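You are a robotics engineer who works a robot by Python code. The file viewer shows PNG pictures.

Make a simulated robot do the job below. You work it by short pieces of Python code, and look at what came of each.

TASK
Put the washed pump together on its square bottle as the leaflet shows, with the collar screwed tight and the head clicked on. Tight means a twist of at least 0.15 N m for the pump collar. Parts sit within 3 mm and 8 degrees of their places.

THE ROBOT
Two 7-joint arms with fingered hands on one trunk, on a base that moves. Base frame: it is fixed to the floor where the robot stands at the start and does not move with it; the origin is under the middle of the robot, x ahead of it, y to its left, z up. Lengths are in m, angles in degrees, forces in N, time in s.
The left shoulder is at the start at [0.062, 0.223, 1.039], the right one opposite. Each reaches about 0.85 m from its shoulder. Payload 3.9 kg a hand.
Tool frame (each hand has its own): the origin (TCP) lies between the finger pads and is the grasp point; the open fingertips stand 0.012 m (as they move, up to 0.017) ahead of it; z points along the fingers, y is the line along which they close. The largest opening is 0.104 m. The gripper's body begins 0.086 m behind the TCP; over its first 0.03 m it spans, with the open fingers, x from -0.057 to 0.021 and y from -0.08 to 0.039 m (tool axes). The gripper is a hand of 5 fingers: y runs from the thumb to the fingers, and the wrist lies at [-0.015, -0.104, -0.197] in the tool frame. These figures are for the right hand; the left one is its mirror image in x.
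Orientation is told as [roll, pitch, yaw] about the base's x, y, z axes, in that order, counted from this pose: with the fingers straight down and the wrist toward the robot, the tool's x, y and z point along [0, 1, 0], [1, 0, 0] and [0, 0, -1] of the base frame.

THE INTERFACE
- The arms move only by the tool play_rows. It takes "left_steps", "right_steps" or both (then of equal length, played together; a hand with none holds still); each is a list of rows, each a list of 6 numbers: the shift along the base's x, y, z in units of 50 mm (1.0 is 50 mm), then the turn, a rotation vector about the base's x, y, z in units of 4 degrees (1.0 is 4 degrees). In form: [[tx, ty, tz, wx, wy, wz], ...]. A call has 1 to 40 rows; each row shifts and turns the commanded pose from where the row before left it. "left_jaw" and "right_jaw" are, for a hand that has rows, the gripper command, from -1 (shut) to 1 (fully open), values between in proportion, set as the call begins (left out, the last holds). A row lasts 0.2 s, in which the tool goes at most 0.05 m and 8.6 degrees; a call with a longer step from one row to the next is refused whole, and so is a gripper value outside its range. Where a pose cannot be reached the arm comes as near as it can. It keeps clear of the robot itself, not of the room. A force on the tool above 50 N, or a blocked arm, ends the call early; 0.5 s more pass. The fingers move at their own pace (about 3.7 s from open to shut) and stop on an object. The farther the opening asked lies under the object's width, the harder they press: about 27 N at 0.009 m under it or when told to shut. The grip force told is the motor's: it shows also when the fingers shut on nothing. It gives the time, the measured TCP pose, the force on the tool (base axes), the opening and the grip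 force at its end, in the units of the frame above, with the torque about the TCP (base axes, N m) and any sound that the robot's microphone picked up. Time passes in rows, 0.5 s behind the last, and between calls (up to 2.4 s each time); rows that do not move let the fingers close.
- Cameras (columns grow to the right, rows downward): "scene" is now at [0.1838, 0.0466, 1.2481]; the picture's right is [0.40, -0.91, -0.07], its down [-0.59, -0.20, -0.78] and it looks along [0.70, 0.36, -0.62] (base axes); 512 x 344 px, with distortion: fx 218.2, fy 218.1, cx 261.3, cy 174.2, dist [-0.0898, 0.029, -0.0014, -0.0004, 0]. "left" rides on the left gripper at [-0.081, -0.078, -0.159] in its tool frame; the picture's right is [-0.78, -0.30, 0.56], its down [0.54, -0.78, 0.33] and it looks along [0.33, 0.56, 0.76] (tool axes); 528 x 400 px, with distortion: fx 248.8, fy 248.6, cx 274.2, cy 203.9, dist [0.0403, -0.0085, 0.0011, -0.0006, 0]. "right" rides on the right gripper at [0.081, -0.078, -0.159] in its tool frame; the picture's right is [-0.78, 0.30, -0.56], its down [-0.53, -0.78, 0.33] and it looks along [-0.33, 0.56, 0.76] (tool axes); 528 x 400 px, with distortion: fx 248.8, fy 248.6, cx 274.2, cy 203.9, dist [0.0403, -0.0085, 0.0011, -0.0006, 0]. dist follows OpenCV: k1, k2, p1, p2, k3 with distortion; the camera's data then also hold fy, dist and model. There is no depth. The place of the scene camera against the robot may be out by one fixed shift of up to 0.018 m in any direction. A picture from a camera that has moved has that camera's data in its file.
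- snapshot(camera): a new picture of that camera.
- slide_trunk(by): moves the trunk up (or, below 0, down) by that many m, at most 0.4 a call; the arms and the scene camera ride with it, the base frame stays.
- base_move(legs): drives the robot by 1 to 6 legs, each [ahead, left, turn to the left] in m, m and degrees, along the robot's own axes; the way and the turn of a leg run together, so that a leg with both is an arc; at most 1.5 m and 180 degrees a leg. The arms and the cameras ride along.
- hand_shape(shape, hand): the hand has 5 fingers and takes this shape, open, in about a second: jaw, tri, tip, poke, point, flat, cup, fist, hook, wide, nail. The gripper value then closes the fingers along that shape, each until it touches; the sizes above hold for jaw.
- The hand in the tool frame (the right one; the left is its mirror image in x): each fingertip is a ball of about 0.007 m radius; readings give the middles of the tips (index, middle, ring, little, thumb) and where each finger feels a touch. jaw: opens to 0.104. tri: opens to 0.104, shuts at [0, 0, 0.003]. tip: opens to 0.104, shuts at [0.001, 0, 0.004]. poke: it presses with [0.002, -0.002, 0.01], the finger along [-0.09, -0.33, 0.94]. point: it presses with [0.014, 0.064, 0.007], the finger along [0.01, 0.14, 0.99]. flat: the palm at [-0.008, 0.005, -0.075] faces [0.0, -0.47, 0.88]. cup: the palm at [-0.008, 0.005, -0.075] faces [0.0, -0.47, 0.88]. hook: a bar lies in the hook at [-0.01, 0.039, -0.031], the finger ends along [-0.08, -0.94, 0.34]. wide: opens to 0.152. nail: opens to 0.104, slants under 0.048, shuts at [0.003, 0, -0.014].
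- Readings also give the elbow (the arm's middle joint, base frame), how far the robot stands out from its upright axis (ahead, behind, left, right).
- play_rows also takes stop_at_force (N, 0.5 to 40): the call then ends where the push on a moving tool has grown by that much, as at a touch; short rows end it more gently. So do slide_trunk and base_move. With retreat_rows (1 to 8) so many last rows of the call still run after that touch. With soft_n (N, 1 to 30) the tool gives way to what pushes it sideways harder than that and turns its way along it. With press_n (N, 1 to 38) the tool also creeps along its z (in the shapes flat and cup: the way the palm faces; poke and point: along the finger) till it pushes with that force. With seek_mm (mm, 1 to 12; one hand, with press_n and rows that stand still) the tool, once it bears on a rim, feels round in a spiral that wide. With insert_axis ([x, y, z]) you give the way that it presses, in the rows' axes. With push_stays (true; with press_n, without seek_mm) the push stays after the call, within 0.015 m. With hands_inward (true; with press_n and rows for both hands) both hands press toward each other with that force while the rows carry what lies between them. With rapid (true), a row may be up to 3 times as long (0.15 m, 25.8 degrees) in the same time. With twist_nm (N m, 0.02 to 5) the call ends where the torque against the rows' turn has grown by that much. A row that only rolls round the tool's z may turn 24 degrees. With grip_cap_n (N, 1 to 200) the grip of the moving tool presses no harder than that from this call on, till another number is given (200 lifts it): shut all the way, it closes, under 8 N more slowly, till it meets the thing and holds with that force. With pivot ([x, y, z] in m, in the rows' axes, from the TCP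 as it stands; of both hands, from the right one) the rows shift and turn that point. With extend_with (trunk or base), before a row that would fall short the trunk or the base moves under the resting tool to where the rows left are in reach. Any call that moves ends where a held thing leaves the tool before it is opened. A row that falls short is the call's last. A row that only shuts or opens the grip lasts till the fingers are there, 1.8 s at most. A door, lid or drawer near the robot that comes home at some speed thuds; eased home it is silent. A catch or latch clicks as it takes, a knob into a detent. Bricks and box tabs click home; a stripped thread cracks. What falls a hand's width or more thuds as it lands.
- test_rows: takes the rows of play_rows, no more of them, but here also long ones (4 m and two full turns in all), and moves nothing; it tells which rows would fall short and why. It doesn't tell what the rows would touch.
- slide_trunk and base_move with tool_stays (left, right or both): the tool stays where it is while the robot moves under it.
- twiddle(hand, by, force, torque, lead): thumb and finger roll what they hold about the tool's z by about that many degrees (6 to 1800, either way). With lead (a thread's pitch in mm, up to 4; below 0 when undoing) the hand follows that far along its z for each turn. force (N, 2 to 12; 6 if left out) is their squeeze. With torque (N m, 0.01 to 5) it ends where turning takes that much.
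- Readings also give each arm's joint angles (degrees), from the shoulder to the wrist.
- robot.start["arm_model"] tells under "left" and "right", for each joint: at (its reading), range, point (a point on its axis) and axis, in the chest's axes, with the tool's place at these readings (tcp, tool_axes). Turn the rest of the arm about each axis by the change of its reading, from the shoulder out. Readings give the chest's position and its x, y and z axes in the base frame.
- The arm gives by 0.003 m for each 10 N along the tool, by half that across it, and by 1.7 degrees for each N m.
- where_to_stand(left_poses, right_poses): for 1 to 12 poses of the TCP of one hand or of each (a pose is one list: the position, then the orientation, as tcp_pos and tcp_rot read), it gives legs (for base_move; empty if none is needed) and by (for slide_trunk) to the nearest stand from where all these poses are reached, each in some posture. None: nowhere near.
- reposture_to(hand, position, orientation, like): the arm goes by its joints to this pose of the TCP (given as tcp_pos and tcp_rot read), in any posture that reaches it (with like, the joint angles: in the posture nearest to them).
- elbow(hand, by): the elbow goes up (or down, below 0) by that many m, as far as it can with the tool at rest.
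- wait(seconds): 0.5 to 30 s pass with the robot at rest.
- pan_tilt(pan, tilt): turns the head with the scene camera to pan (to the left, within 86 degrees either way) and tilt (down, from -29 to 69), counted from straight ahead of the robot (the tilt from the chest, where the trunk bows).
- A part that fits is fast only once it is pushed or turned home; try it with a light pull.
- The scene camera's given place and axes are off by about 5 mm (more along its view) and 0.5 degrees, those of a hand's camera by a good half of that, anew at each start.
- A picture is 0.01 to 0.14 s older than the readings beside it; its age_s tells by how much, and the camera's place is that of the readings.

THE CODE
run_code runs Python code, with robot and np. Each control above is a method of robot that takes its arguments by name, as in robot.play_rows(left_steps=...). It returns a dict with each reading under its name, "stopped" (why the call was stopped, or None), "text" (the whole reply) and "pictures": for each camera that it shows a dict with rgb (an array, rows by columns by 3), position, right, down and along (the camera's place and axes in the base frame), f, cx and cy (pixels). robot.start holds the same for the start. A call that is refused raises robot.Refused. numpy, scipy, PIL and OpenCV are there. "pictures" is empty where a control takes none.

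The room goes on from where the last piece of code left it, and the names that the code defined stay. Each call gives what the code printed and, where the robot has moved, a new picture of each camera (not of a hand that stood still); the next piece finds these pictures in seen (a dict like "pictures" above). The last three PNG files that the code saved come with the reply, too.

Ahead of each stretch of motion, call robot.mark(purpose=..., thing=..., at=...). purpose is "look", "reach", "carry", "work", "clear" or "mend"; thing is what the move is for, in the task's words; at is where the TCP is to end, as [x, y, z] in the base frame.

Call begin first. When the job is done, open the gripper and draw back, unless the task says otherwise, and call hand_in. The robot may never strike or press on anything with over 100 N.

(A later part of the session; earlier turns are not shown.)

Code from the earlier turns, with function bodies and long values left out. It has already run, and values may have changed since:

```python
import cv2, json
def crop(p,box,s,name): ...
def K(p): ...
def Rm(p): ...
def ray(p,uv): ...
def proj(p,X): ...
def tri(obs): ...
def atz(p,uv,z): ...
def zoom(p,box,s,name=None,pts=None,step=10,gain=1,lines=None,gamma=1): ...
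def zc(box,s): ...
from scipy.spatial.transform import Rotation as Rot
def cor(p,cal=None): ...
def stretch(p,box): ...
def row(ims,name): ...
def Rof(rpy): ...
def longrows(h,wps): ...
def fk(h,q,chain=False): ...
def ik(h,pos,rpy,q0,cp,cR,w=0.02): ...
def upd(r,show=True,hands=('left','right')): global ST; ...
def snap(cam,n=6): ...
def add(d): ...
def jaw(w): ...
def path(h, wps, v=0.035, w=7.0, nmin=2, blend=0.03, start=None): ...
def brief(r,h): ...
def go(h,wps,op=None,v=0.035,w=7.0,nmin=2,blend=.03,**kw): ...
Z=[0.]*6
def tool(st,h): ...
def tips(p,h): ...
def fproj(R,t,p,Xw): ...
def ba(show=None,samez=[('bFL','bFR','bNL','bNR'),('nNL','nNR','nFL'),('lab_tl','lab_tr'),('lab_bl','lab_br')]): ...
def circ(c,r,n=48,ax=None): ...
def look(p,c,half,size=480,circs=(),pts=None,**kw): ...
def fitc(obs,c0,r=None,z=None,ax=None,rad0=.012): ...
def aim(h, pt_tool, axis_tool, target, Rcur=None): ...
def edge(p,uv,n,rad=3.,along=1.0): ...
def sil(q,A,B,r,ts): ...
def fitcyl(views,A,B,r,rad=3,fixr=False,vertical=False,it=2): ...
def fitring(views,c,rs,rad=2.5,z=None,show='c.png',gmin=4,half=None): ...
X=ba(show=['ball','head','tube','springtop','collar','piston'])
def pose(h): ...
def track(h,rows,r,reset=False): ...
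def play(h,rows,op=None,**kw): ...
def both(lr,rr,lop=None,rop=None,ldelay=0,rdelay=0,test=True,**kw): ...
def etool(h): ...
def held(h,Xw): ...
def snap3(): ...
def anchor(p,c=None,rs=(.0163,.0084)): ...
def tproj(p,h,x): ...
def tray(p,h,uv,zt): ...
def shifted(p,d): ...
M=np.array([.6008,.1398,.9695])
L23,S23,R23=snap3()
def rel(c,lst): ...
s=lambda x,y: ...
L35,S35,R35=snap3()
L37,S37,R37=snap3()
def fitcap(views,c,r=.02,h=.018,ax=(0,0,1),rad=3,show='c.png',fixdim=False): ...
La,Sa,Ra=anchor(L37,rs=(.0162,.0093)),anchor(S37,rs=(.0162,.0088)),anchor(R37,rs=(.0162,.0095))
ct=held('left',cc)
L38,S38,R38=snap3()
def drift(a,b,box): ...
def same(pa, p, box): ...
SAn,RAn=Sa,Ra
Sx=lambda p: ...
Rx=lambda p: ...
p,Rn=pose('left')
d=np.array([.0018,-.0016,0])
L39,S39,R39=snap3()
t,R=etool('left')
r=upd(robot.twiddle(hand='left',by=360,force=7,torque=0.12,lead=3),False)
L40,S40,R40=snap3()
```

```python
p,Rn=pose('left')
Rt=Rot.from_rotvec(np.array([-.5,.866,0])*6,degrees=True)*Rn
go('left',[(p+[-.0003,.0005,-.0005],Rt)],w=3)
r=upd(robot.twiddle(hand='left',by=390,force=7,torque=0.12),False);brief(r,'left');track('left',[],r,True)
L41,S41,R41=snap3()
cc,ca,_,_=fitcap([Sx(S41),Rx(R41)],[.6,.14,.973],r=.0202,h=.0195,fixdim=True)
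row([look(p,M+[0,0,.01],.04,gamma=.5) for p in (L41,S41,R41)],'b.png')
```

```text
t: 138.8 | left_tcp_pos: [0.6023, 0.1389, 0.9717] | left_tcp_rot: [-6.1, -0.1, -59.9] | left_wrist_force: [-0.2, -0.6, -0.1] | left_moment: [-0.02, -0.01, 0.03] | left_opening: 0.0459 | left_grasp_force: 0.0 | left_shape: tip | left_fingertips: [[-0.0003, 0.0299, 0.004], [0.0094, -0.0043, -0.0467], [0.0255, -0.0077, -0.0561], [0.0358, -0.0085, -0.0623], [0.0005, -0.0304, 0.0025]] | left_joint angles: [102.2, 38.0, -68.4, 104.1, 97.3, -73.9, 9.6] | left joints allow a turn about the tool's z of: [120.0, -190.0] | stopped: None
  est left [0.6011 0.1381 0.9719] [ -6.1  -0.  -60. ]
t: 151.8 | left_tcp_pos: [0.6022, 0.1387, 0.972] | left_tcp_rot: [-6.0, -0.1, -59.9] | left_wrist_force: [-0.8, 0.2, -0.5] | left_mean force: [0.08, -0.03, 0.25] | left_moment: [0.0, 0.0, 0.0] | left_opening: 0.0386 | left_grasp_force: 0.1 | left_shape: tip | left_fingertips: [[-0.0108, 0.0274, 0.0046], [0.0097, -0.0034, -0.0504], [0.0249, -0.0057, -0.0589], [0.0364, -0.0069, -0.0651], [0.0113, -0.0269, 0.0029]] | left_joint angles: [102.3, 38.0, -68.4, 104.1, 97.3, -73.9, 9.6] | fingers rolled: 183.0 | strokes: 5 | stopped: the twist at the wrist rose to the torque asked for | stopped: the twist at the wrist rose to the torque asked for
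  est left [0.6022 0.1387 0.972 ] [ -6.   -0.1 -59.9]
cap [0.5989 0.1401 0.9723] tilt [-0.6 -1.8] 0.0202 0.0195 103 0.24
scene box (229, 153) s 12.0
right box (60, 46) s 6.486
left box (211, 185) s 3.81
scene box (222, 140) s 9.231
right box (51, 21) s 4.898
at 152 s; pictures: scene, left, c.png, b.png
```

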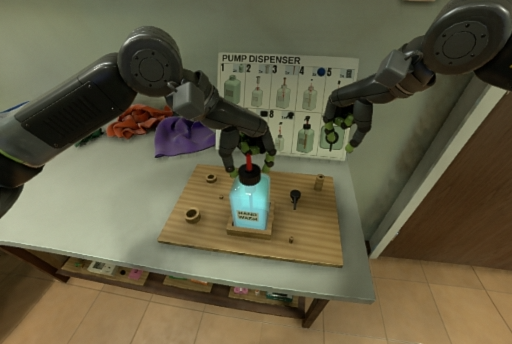

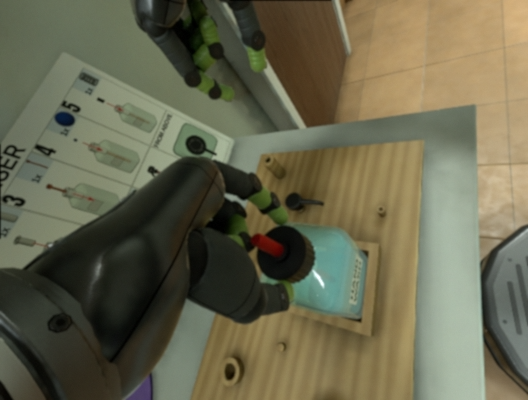

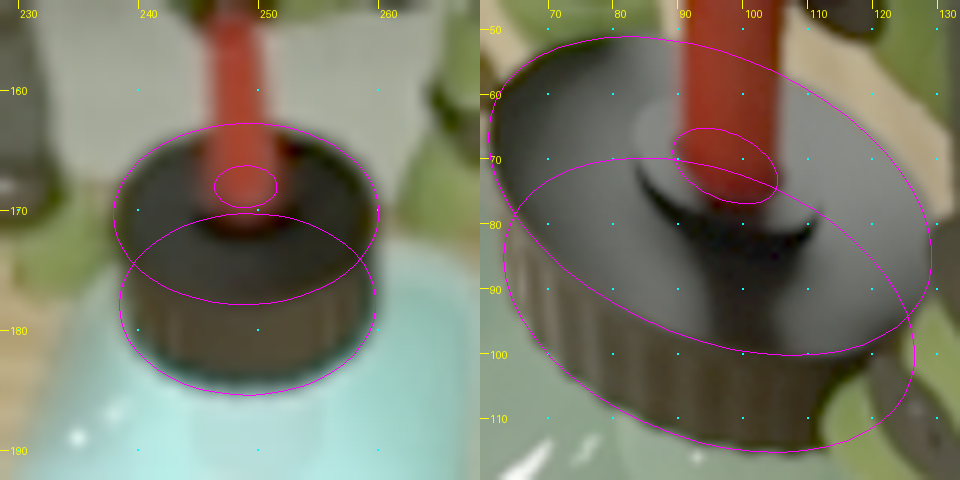

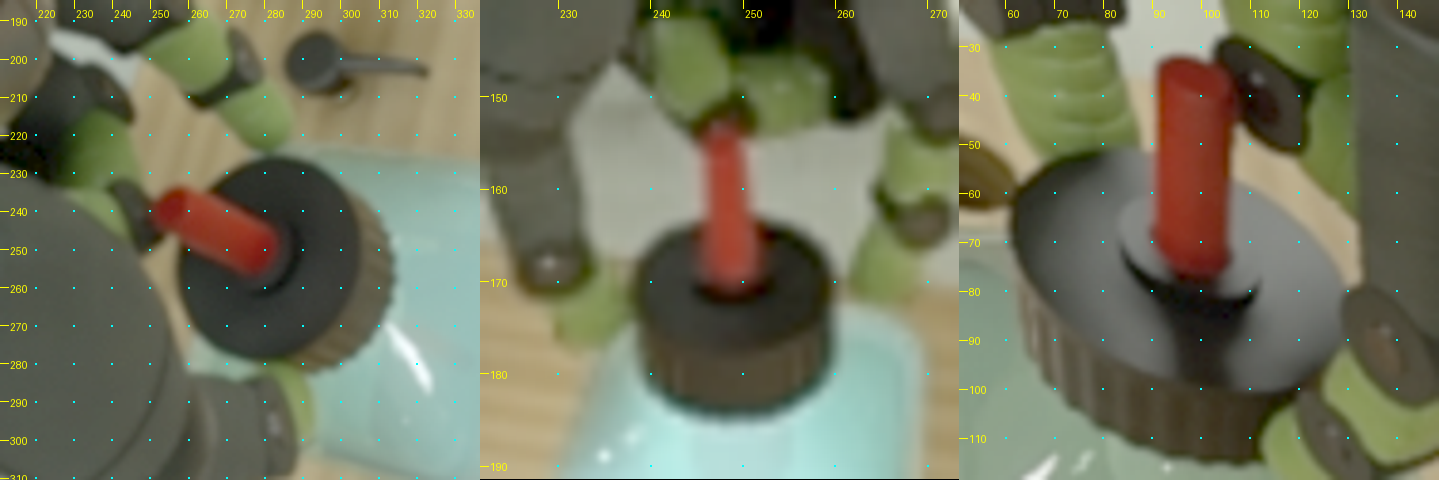

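```python
p,Rn=pose('left')
play('left',[[-.0004/.05,0,-.001/.05,0,0,0]]*2,op=.05)
r=play('left',[Z]*3,op=0.0,grip_cap_n=16)
L42,S42,R42=snap3()
row([look(p,M+[0,0,.005],.04,gamma=.5) for p in (L42,S42,R42)],'b.png')
```

```text
t: 152.9 | left_tcp_pos: [0.6016, 0.1391, 0.9693] | left_tcp_rot: [-6.0, -0.2, -60.0] | left_wrist_force: [1.5, 0.1, -0.3] | left_moment: [0.0, 0.04, 0.01] | left_opening: 0.0487 | left_grasp_force: 0.1 | left_shape: tip | left_fingertips: [[-0.0001, 0.0317, 0.0036], [0.0096, -0.0036, -0.0479], [0.025, -0.0066, -0.0552], [0.0374, -0.0078, -0.0614], [-0.0003, -0.0326, 0.003]] | left_joint angles: [102.0, 38.1, -68.5, 104.4, 97.1, -73.7, 9.8] | left joints allow a turn about the tool's z of: [130.0, -190.0] | stopped: None
  est left [0.6015 0.1388 0.9698] [ -6.   -0.1 -59.9]
t: 154.7 | left_tcp_pos: [0.6017, 0.1396, 0.9688] | left_tcp_rot: [-6.1, -0.1, -60.0] | left_wrist_force: [0.4, 1.3, 0.7] | left_mean force: [0.06, -0.09, -0.03] | left_moment: [0.01, -0.04, -0.04] | left_opening: 0.0351 | left_grasp_force: 16.3 | left_shape: tip | left_fingertips: [[0.0005, 0.0237, 0.0046], [0.0076, -0.0039, -0.056], [0.0243, -0.0073, -0.0633], [0.0367, -0.0065, -0.0683], [0.0002, -0.0262, 0.0027]] | left_touch: [[0.0007, 0.0196, 0.0041], -, -, -, [-0.0001, -0.0222, 0.003]] | left_joint angles: [102.0, 38.2, -68.4, 104.4, 97.1, -73.7, 9.6] | left joints allow a turn about the tool's z of: [130.0, -190.0] | stopped: None
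  est left [0.6015 0.1391 0.9695] [ -6.   -0.1 -60. ]
left box (212, 183) s 3.81
scene box (222, 142) s 9.231
right box (52, 27) s 5.0
at 155 s; pictures: scene, left, b.png
```

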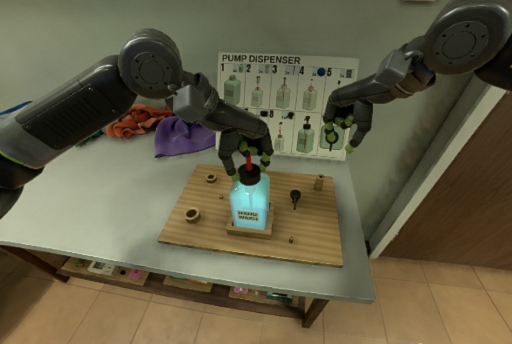

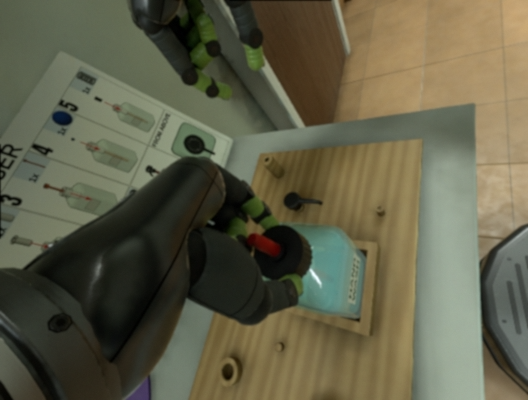

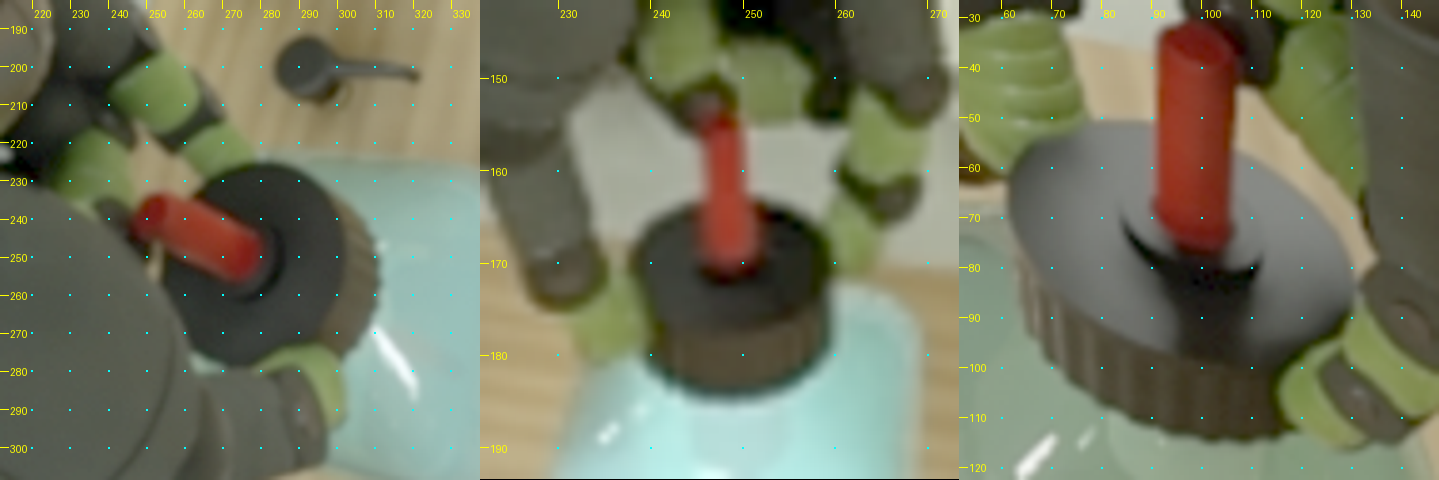

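```python
t,R=etool('left');pv=R@[0,-.0012,.0036]
rows=[[0,0,0,0,0,-.4]]*25
print(robot.test_rows(left_steps=rows)['text'][:60])
r=play('left',rows,twist_nm=0.25,pivot=[float(a) for a in pv])
L43,S43,R43=snap3()
row([look(p,M+[0,0,.005],.04,gamma=.5) for p in (L43,S43,R43)],'b.png')
row([zoom(p,(20,20,170,220),4,step=50) for p in (R42,R43)],'a.png')
```

```text
every row is in reach
left fingertips at the last pose, as n
t: 157.5 | left_tcp_pos: [0.6014, 0.1409, 0.9696] | left_tcp_rot: [-6.1, -0.4, -71.0] | left_wrist_force: [-0.1, 1.2, 0.7] | left_moment: [0.01, -0.02, 0.22] | left_opening: 0.0332 | left_grasp_force: 15.9 | left_shape: tip | left_fingertips: [[0.0005, 0.0237, 0.0046], [0.0085, -0.002, -0.0588], [0.0252, -0.0042, -0.0651], [0.0374, -0.0044, -0.07], [-0.0019, -0.0254, 0.0026]] | left_touch: [[-0.0004, 0.0197, 0.0037], -, -, -, [-0.0021, -0.0223, 0.0021]] | left_joint angles: [100.1, 36.1, -66.3, 99.4, 103.0, -76.5, -4.3] | left joints allow a turn about the tool's z of: [110.0, -210.0] | stopped in row 9 (left hand): the torque grew by the amount asked; the commanded pose is now the measured one | stopped: stopped in row 9 (left hand): the torque grew by the amount asked; the commanded pose is now the measured one
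  est left [0.6014 0.1409 0.9696] [ -6.1  -0.4 -71. ]
left box (211, 186) s 3.81
scene box (222, 142) s 9.231
right box (53, 28) s 5.0
at 158 s; pictures: scene, left, b.png, a.png
```

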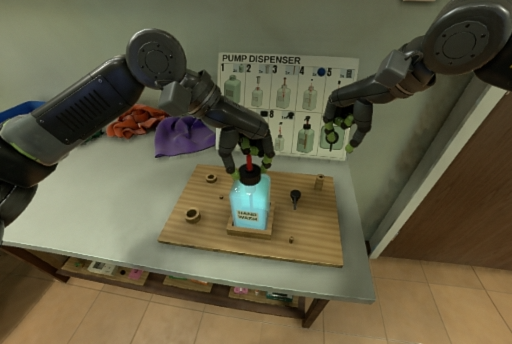

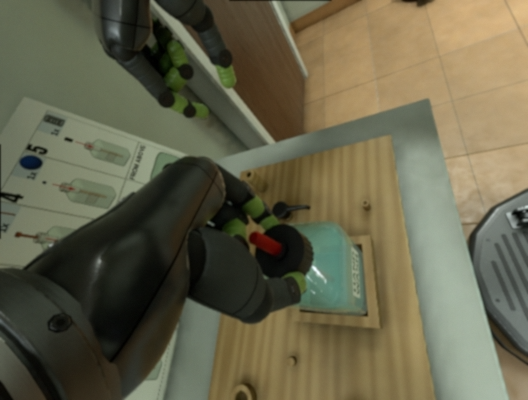

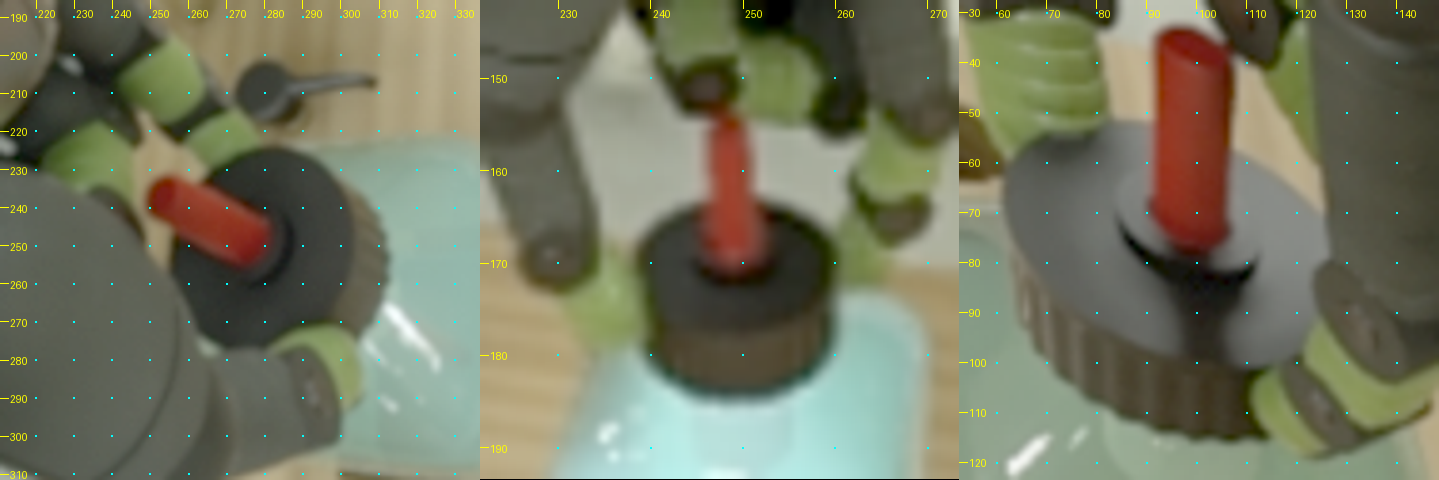

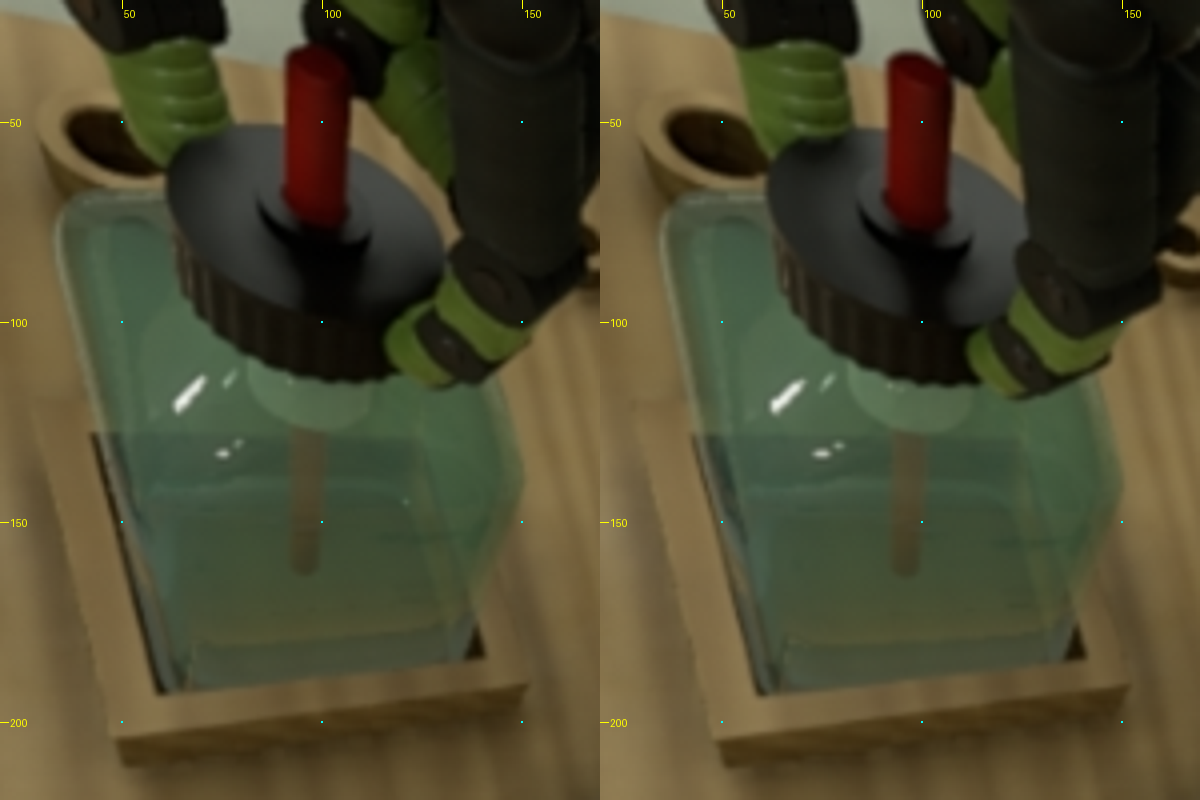

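```python
r=upd(robot.wait(seconds=.5),False);print(r['left_moment'])
robot.mark(purpose='clear',thing='pump collar',at=[.70,.30,1.03])
play('left',[Z]*3,op=.056)
Hd=X['head']
for yaw in (45,50,55,60):
    rows=path('right',[(Hd+[0,-.01,.07],[0,0,42]),(Hd+[0,0,.022],[0,0,yaw]),(Hd,[0,0,yaw]),(Hd+[0,0,.05],[0,0,yaw]),([.63,.06,1.03],[0,0,yaw-10]),([.6,.14,1.05],[0,0,yaw]),([.6,.14,1.0],[0,0,yaw])])
    print(yaw,robot.test_rows(right_steps=rows)['text'][:150].split('\n')[0])
L44,S44,R44=snap3()
cs=[(Hd,.012),(Hd-[0,0,.008],.012),(Hd-[0,0,.022],.007)]
row([look(p,Hd-[0.01,0,.012],.035,circs=cs,gamma=.45) for p in (L35,R23,R44)],'a.png')
row([look(p,Hd-[0.01,0,.012],.035,gamma=.45) for p in (L35,R23,S44)],'b.png')
```

```text
[-0.01, -0.04, 0.21]
t: 159.9 | left_tcp_pos: [0.6002, 0.1391, 0.9693] | left_tcp_rot: [-6.1, -0.4, -71.4] | left_wrist_force: [0.6, -0.1, -0.5] | left_mean force: [-0.13, 0.38, -0.11] | left_moment: [-0.01, -0.01, -0.02] | left_opening: 0.0574 | left_grasp_force: 0.0 | left_shape: tip | left_fingertips: [[0.0004, 0.0356, 0.0041], [0.0079, -0.004, -0.0463], [0.0247, -0.0075, -0.0552], [0.0357, -0.0078, -0.0626], [0.0002, -0.0361, 0.0034]] | left_joint angles: [100.1, 35.9, -66.2, 99.2, 103.2, -76.7, -4.7] | left joints allow a turn about the tool's z of: [110.0, -210.0] | stopped: None
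  est left [0.601  0.1404 0.9695] [ -6.1  -0.4 -71.1]
45 every row is in reach
50 every row is in reach
55 every row is in reach
60 right hand would fall short: row 7 (row 7: joint 7 at its end (1 is at the shoulder); short by 0.019 m and 4.0 degrees; another posture of the arm rea
left box (240, 94) s 5.333
right box (224, 132) s 5.106
right box (142, 197) s 8.0
left box (240, 94) s 5.333
right box (224, 132) s 5.106
scene box (277, 182) s 14.118
at 160 s; pictures: scene, left, a.png, b.png
```

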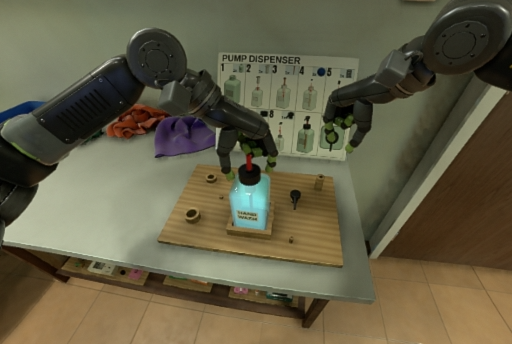

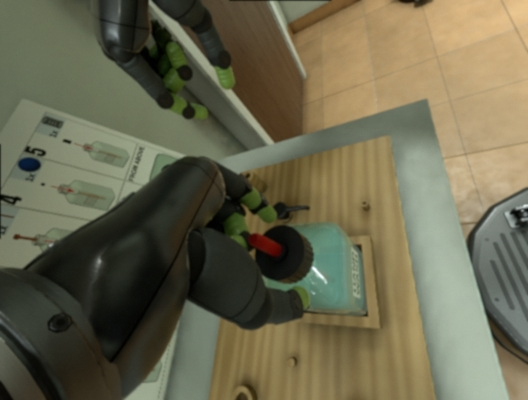

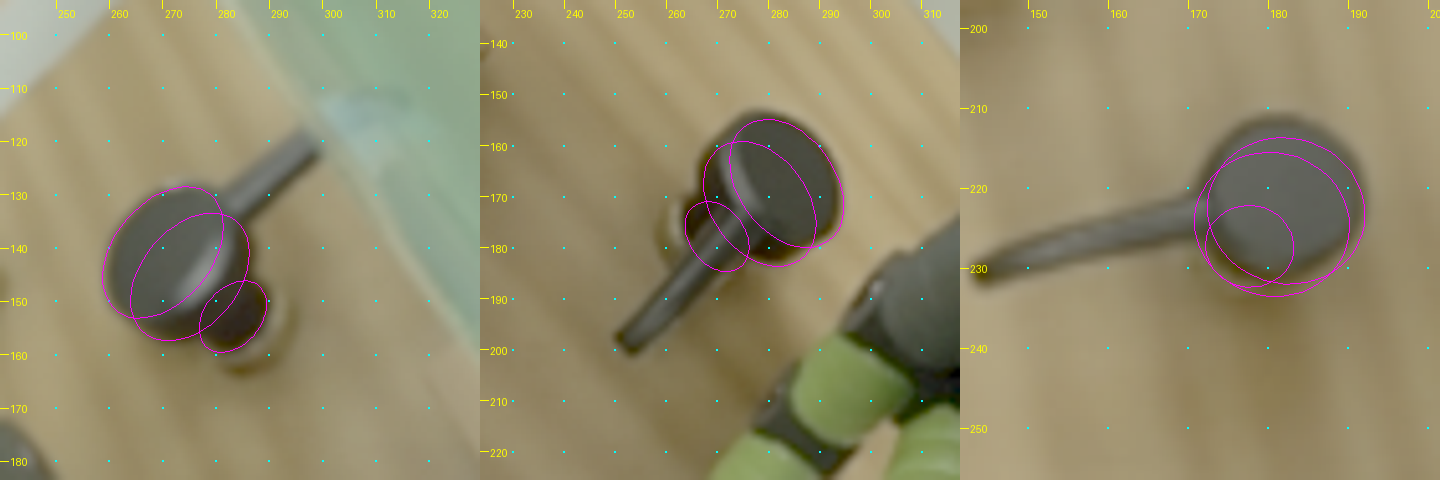

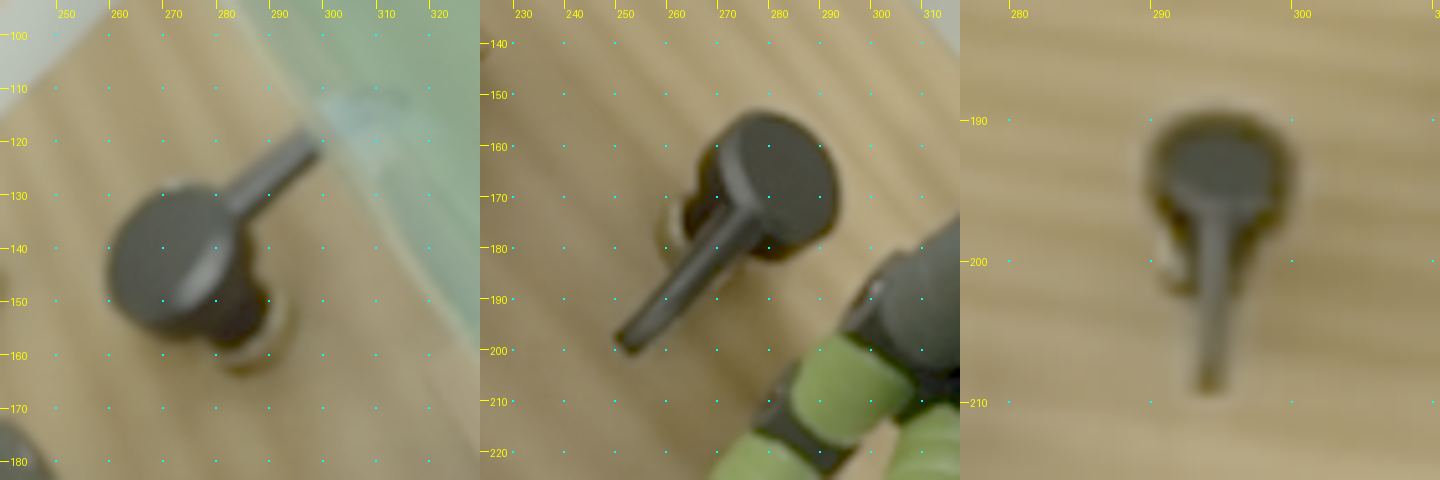

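```python
robot.mark(purpose='reach',thing='pump head',at=[float(Hd[0]),float(Hd[1]),.8442])
p,Rn=pose('left')
lr=path('left',[(p+[.015,.005,.06],Rn),([.70,.30,1.035],[0,0,-72])],v=.02,blend=.02)
rr=path('right',[(Hd+[0,-.012,.085],[0,0,45]),(Hd+[0,0,.02],[0,0,50])],v=.016,blend=.03)
both(lr,rr,rop=.038,rdelay=2)
L45,S45,R45=snap3()
cs=[(Hd,.012),(Hd-[0,0,.008],.012)]
row([look(p,Hd-[0,0,.003],.04,circs=cs,pts=tips(p,'right')[[0,4]],gamma=.5) for p in (L45,S45,R45)],'a.png')
row([look(p,M+[0,0,.01],.04,gamma=.5) for p in (L45,S45)],'b.png')
```

```text
t: 163.6 | left_tcp_pos: [0.7012, 0.2994, 1.0338] | left_tcp_rot: [-0.1, -0.1, -72.6] | left_wrist_force: [1.5, 0.0, -0.5] | left_moment: [0.0, 0.01, -0.01] | left_opening: 0.0575 | left_grasp_force: 0.1 | left_shape: tip | left_fingertips: [[0.0004, 0.0356, 0.0041], [0.0079, -0.004, -0.0463], [0.0248, -0.0063, -0.054], [0.0357, -0.0078, -0.0626], [0.0002, -0.0361, 0.0034]] | left_joint angles: [106.2, 39.3, -60.8, 69.0, 106.6, -93.3, -36.4] | right_tcp_pos: [0.6608, 0.0393, 0.8647] | right_tcp_rot: [-0.3, 0.3, 49.6] | right_wrist_force: [0.3, -0.2, -0.8] | right_moment: [0.0, -0.02, 0.0] | right_opening: 0.0351 | right_grasp_force: 0.0 | right_shape: tip | right_fingertips: [[0.0004, 0.0262, 0.0042], [-0.0088, -0.0029, -0.0465], [-0.0252, -0.0071, -0.0564], [-0.0356, -0.007, -0.0613], [0.0006, -0.0271, 0.0027]] | right_joint angles: [109.1, 36.8, -96.7, 101.8, -95.1, 51.9, -161.0] | left joints allow a turn about the tool's z of: [40.0, -190.0] | right joints allow a turn about the tool's z of: [350.0, 0.0] | stopped: None
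  est left [0.7004 0.2998 1.0346] [ -0.   -0.  -72.2]
  est right [0.6618 0.0391 0.8648] [-0.1  0.1 49.9]
left box (323, 92) s 9.6
scene box (276, 175) s 12.632
right box (199, 198) s 4.286
left box (341, 45) s 6.0
scene box (222, 140) s 9.231
at 164 s; pictures: scene, right, left, a.png, b.png
```

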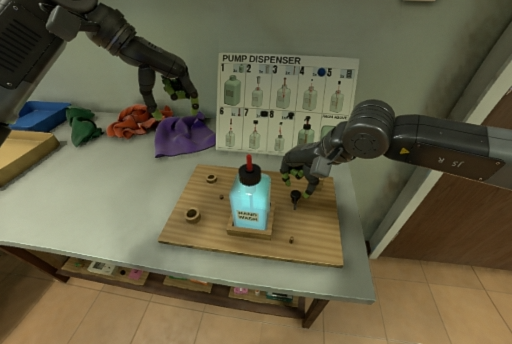

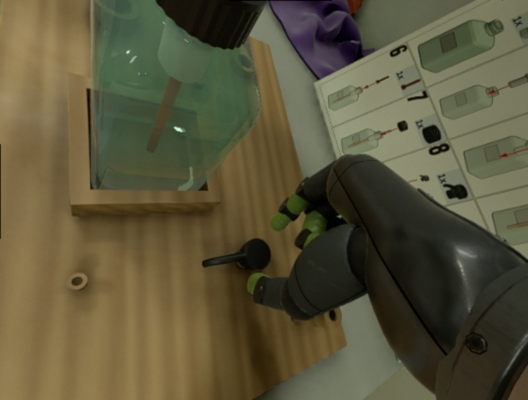

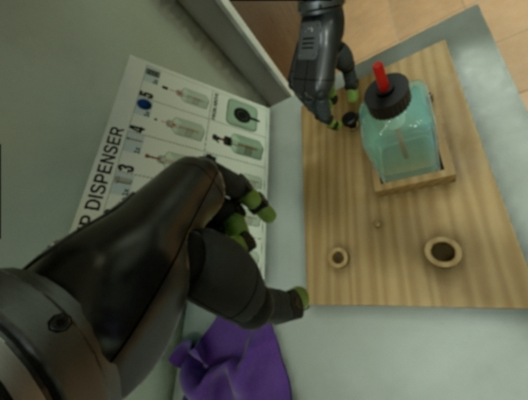

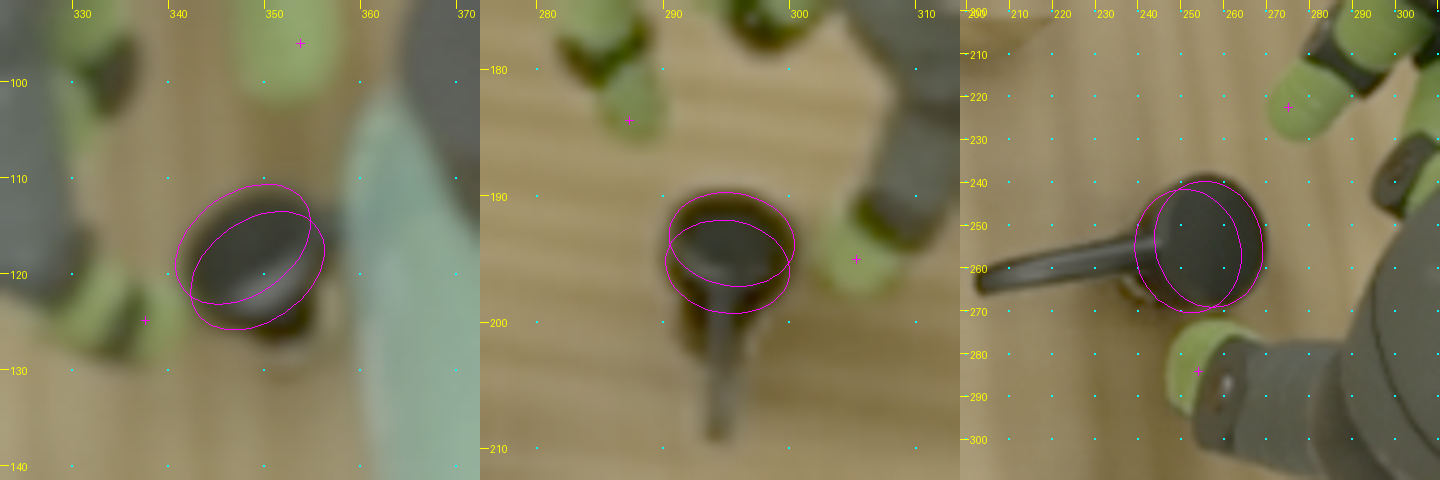

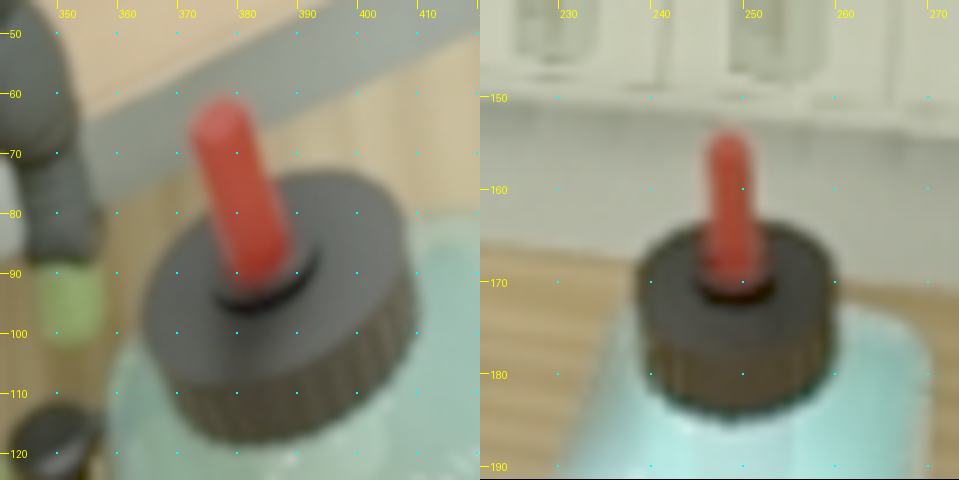

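```python
t,R=etool('right');bt=tray(R45,'right',(256.9,253.2),t[2]-Hd[2]);print(bt)
bt[2]+=.004
tgt=t+R@(bt-[.0005,.0006,.0036]);print(tgt)
go('right',[(tgt,[0,0,50])],v=.008)
L46,S46,R46=snap3()
row([look(p,Hd-[0,0,.003],.04,pts=tips(p,'right')[[0,4]],gamma=.5) for p in (L46,S46,R46)],'a.png')
print(tproj(R46,'right',[.0005,.0006,-.0004]))
```

```text
[-0.0008  0.0015  0.02  ]
[0.6634 0.0389 0.8444]
t: 165.1 | right_tcp_pos: [0.6637, 0.0381, 0.8441] | right_tcp_rot: [-0.2, 0.4, 50.1] | right_wrist_force: [0.6, -0.1, 0.1] | right_moment: [-0.03, 0.01, 0.0] | right_opening: 0.0351 | right_grasp_force: 0.0 | right_shape: tip | right_fingertips: [[0.0004, 0.0262, 0.0042], [-0.0088, -0.0029, -0.0465], [-0.0252, -0.0071, -0.0564], [-0.0356, -0.007, -0.0613], [0.0006, -0.0271, 0.0027]] | right_joint angles: [107.0, 36.9, -97.5, 101.4, -96.8, 50.1, -161.6] | right joints allow a turn about the tool's z of: [350.0, 0.0] | stopped: None
  est right [0.6635 0.0387 0.8443] [-0.1  0.1 50. ]
left box (323, 93) s 9.6
scene box (276, 175) s 12.632
right box (205, 188) s 3.934
[[270.2331 249.1153]]
at 165 s; pictures: scene, right, a.png
```

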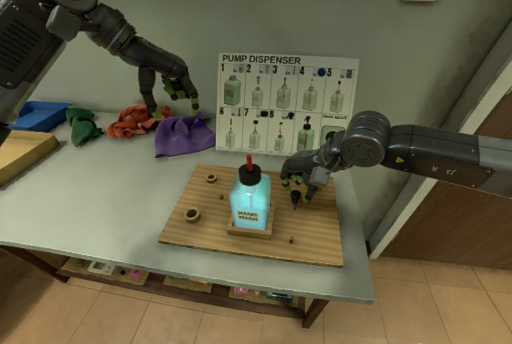

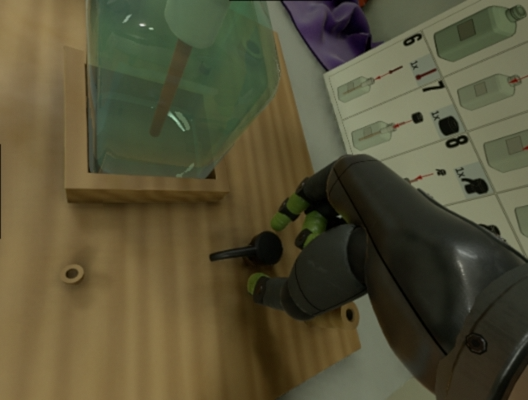

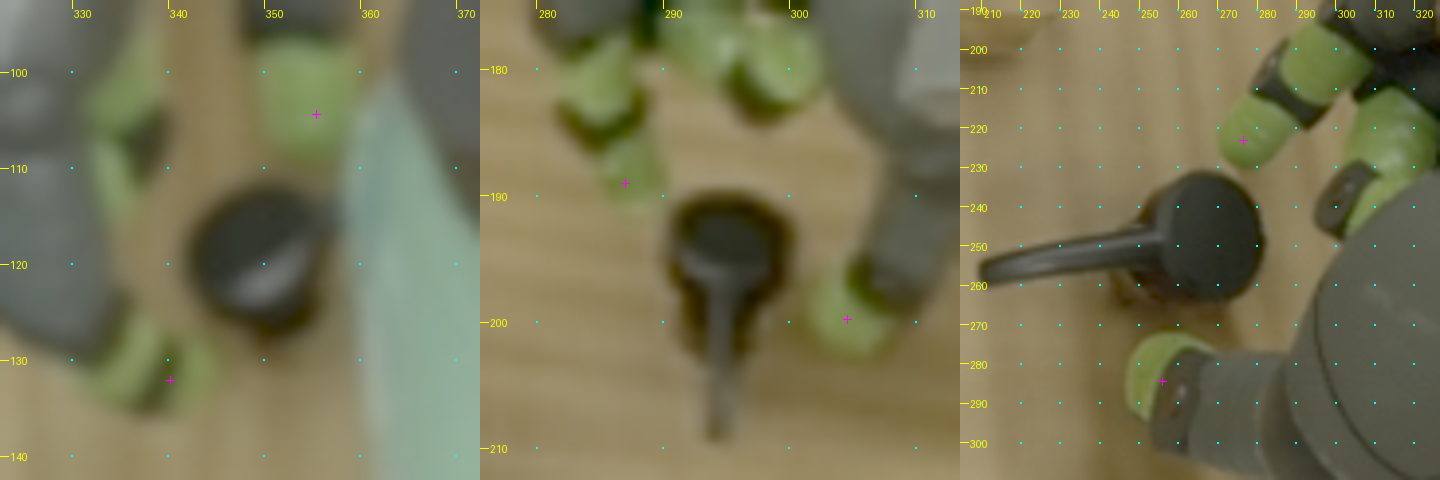

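```python
t,R=etool('right');bt=tray(R46,'right',(268.6,247.3),-.0004);print(bt)
d=R@((bt-[.0005,.0006,-.0004])*.7)
play('right',[[float(a) for a in d/.05]+[0,0,0]]+[Z]*4,op=0.0,grip_cap_n=7)
L47,S47,R47=snap3()
row([look(p,Hd-[0,0,.003],.045,pts=tips(p,'right')[[0,4]],gamma=.5) for p in (L47,S47,R47)],'a.png')
```

```text
[ 0.0023  0.0012 -0.0004]
t: 166.5 | right_tcp_pos: [0.6638, 0.0376, 0.8439] | right_tcp_rot: [-0.2, 0.4, 50.1] | right_wrist_force: [0.2, -0.5, -0.5] | right_mean force: [-0.27, -0.53, 0.26] | right_moment: [-0.01, 0.03, 0.02] | right_opening: 0.0219 | right_grasp_force: 7.4 | right_shape: tip | right_fingertips: [[0.0, 0.0182, 0.0044], [-0.0079, -0.0028, -0.0518], [-0.0243, -0.0069, -0.0604], [-0.0364, -0.0064, -0.066], [0.0001, -0.0186, 0.0031]] | right_touch: [[0.0, 0.0129, 0.0042], -, -, -, [-0.0001, -0.012, 0.0031]] | right_joint angles: [107.0, 36.7, -97.5, 101.4, -96.9, 50.2, -161.5] | right joints allow a turn about the tool's z of: [350.0, 0.0] | stopped: None
  est right [0.6631 0.0392 0.8442] [-0.1  0.2 50.1]
left box (320, 90) s 8.571
scene box (274, 173) s 11.429
right box (199, 181) s 3.529
at 167 s; pictures: scene, right, a.png
```

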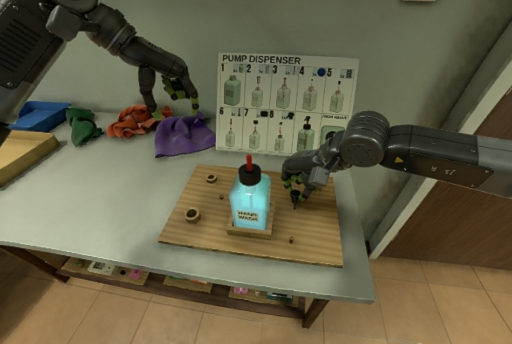

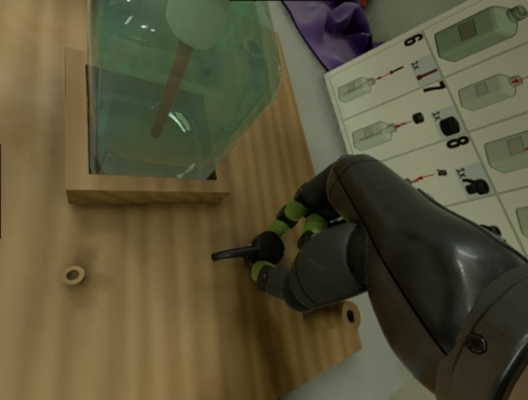

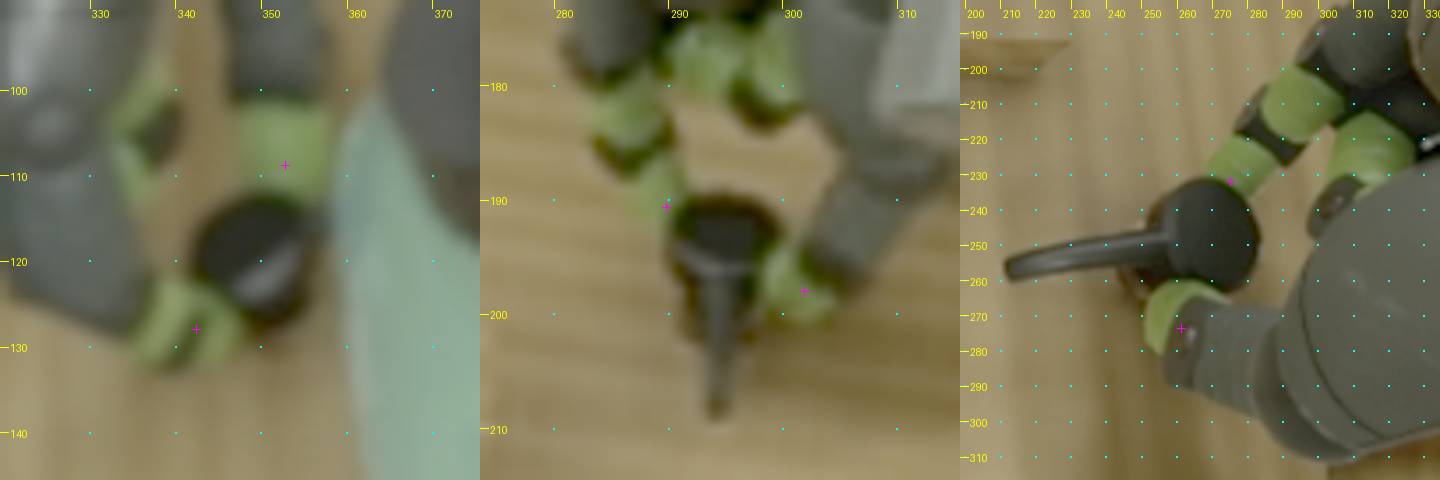

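```python
CC,ca,_,_=fitcap([L47,S47],[.6,.14,.972],r=.0202,h=.0195,fixdim=True,show=None)
SA,SB,rr=fitcyl([(L47,.1,.8),(S47,.1,.8)],CC+[0,0,.035],CC+[0,0,.005],.004,rad=2.5)
robot.mark(purpose='carry',thing='pump head',at=[float(SA[0]),float(SA[1]),1.025])
p,Rn=pose('right')
rows=path('right',[(p+[0,0,.05],Rn),([.66,.04,1.0],[0,0,44]),([.63,.09,1.055],[0,0,46]),([SA[0],SA[1],1.055],[0,0,50]),([SA[0],SA[1],1.042],[0,0,50])],v=.018,w=5,blend=.02)
print(robot.test_rows(right_steps=rows)['text'][:100])
play('right',rows)
L48,S48,R48=snap3()
row([look(p,SA+[-.005,0,.008],.04,gamma=.5) for p in (L48,S48,R48)],'a.png')
```

```text
cap [0.5992 0.1407 0.972 ] tilt [-1.7  3.4] 0.0202 0.0195 108 0.32
cyl [0.5994 0.1389 1.007 ] [0.5989 0.1391 0.977 ] 0.0043 n 32 med res 0.13
every row is in reach
right fingertips at the last pose, as now bent (base frame): [[0.611, 0.153, 1
t: 171.6 | right_tcp_pos: [0.601, 0.1409, 1.0438] | right_tcp_rot: [0.0, 0.2, 50.2] | right_wrist_force: [0.1, 0.7, -0.3] | right_moment: [0.01, -0.03, -0.01] | right_opening: 0.0196 | right_grasp_force: 6.5 | right_shape: tip | right_fingertips: [[-0.0004, 0.0195, 0.0039], [-0.0082, -0.0019, -0.0591], [-0.0247, -0.0032, -0.0662], [-0.0366, -0.0052, -0.0708], [-0.0003, -0.0161, 0.0027]] | right_touch: [[0.0004, 0.0146, 0.0043], -, -, -, [0.0001, -0.0123, 0.0025]] | right_joint angles: [127.5, 21.8, -86.2, 96.3, -81.1, 67.6, -150.3] | right joints allow a turn about the tool's z of: [120.0, -10.0] | stopped: None
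  est right [0.5999 0.1395 1.0425] [-0.   0.1 50.1]
left box (335, 9) s 5.581
scene box (220, 124) s 8.571
right box (191, 204) s 4.364
at 172 s; pictures: scene, right, c.png, a.png
```

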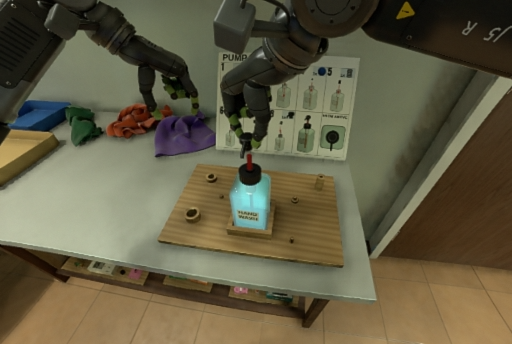

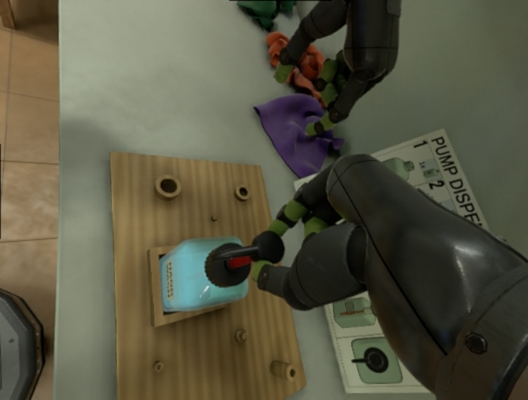

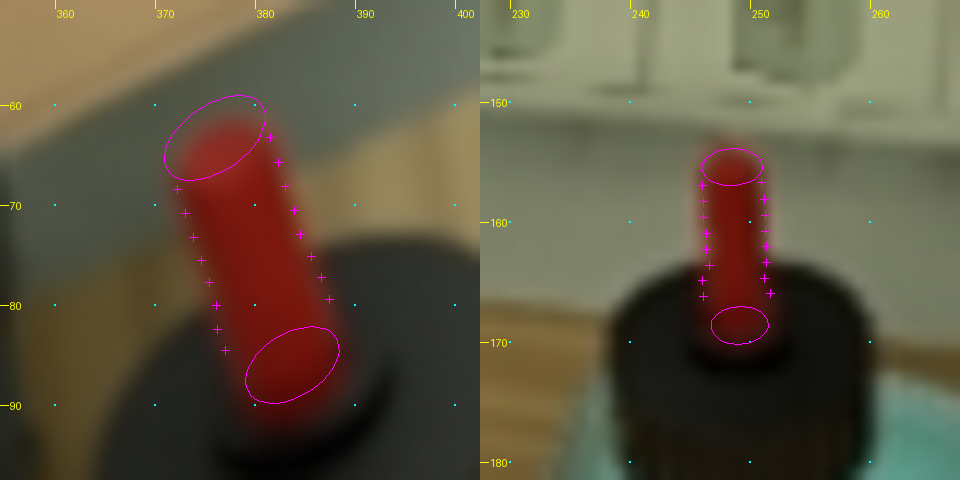

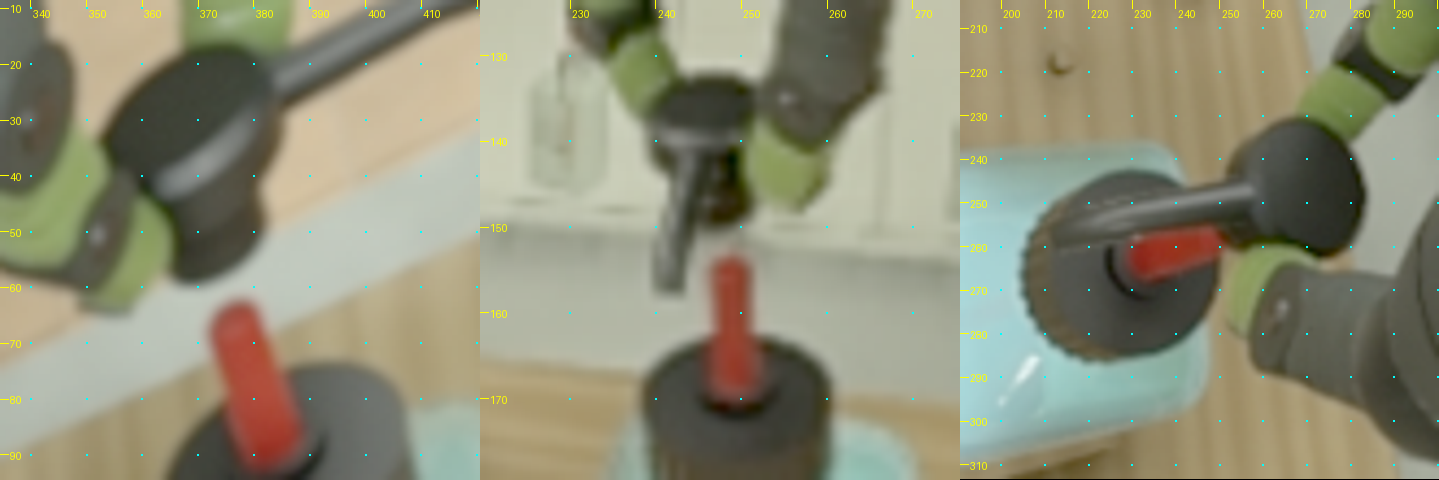

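```python
l=zc((335,9),5.581);s=lambda x,y:zc((220,124),8.571)(x-480,y);r=lambda x,y:zc((191,204),4.364)(x-960,y)
ST_=np.array([.5994,.139,1.007])
def pin(p,uv,Xw):
    o,d=ray(cor(p),uv);Q=o+d*((Xw-o)@d);return shifted(p,Xw-Q)
La=pin(L48,l(233,319),ST_);Sa=pin(S48,s(731,266),ST_)
c_,_=fitring([R48],[.599,.139,.972],[.0202],z=.972,show=None);Ra=shifted(R48,np.array([.599,.139,.972])-c_)
A,B,rr=fitcyl([(La,.1,.8),(Sa,.1,.7),(Ra,.3,.8)],ST_,ST_-[0,0,.03],.004,rad=2.5)
t,R=etool('right')
hc,ha,_,_=fitcap([La,Sa,Ra],t+R@[.0005,.0015,-.0004],r=.012,h=.008,fixdim=True,show='a.png')
ob=[(La,[l(176,276),l(195,283),l(220,277),l(245,258),l(261,236),l(265,217)]),(Sa,[s(703,222),s(718,227),s(738,224),s(751,213)])]
sb,sr,e=fitc(ob,hc-[0,0,.022],r=.0067,ax=ha);print('socket',sb,sr,e,'axis tilt',np.degrees((hc-sb)[:2]/(hc-sb)[2]))
nz,res=tri([(cor(Sa),s(668,281)),(cor(Ra),r(1062,231))]);print('nozzle',nz,res,np.degrees(np.arctan2(*(hc-nz)[1::-1])))
print('nozzle on stand',X['nozzle']-X['head'],nz-hc)
cs=[(ST_,.004),(sb,.0067),(sb,.0042),(hc,.012)]
row([look(p,ST_+[0,0,.012],.03,circs=cs,gamma=.5) for p in (La,Sa,Ra)],'b.png')
zoom(R48,(140,220,290,335),8,'c.png',gamma=.8)
```

```text
ring [0.5991 0.1406 0.972 ] [0.0227] 32 1.1
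cyl [0.5997 0.1388 1.007 ] [0.5991 0.139  0.977 ] 0.0044 n 48 med res 0.23
cap [0.5984 0.1419 1.0452] tilt [0.  5.6] 0.012 0.008 119 0.6
left box (332, 2) s 6.486
scene box (223, 117) s 10.435
right box (215, 200) s 5.0
socket [0.5984 0.1397 1.0227] 0.0067 0.41 axis tilt [-0.1227  5.5475]
nozzle [0.5585 0.1445 1.0357] [array([-0.,  0.]), array([0. , 0.1])] -3.7509311157899705
nozzle on stand [-0.0412  0.0037 -0.0068] [-0.0399  0.0026 -0.0095]
left box (339, 22) s 7.273
scene box (227, 127) s 11.429
right box (212, 214) s 5.854
at 172 s; pictures: a.png, b.png, c.png
```

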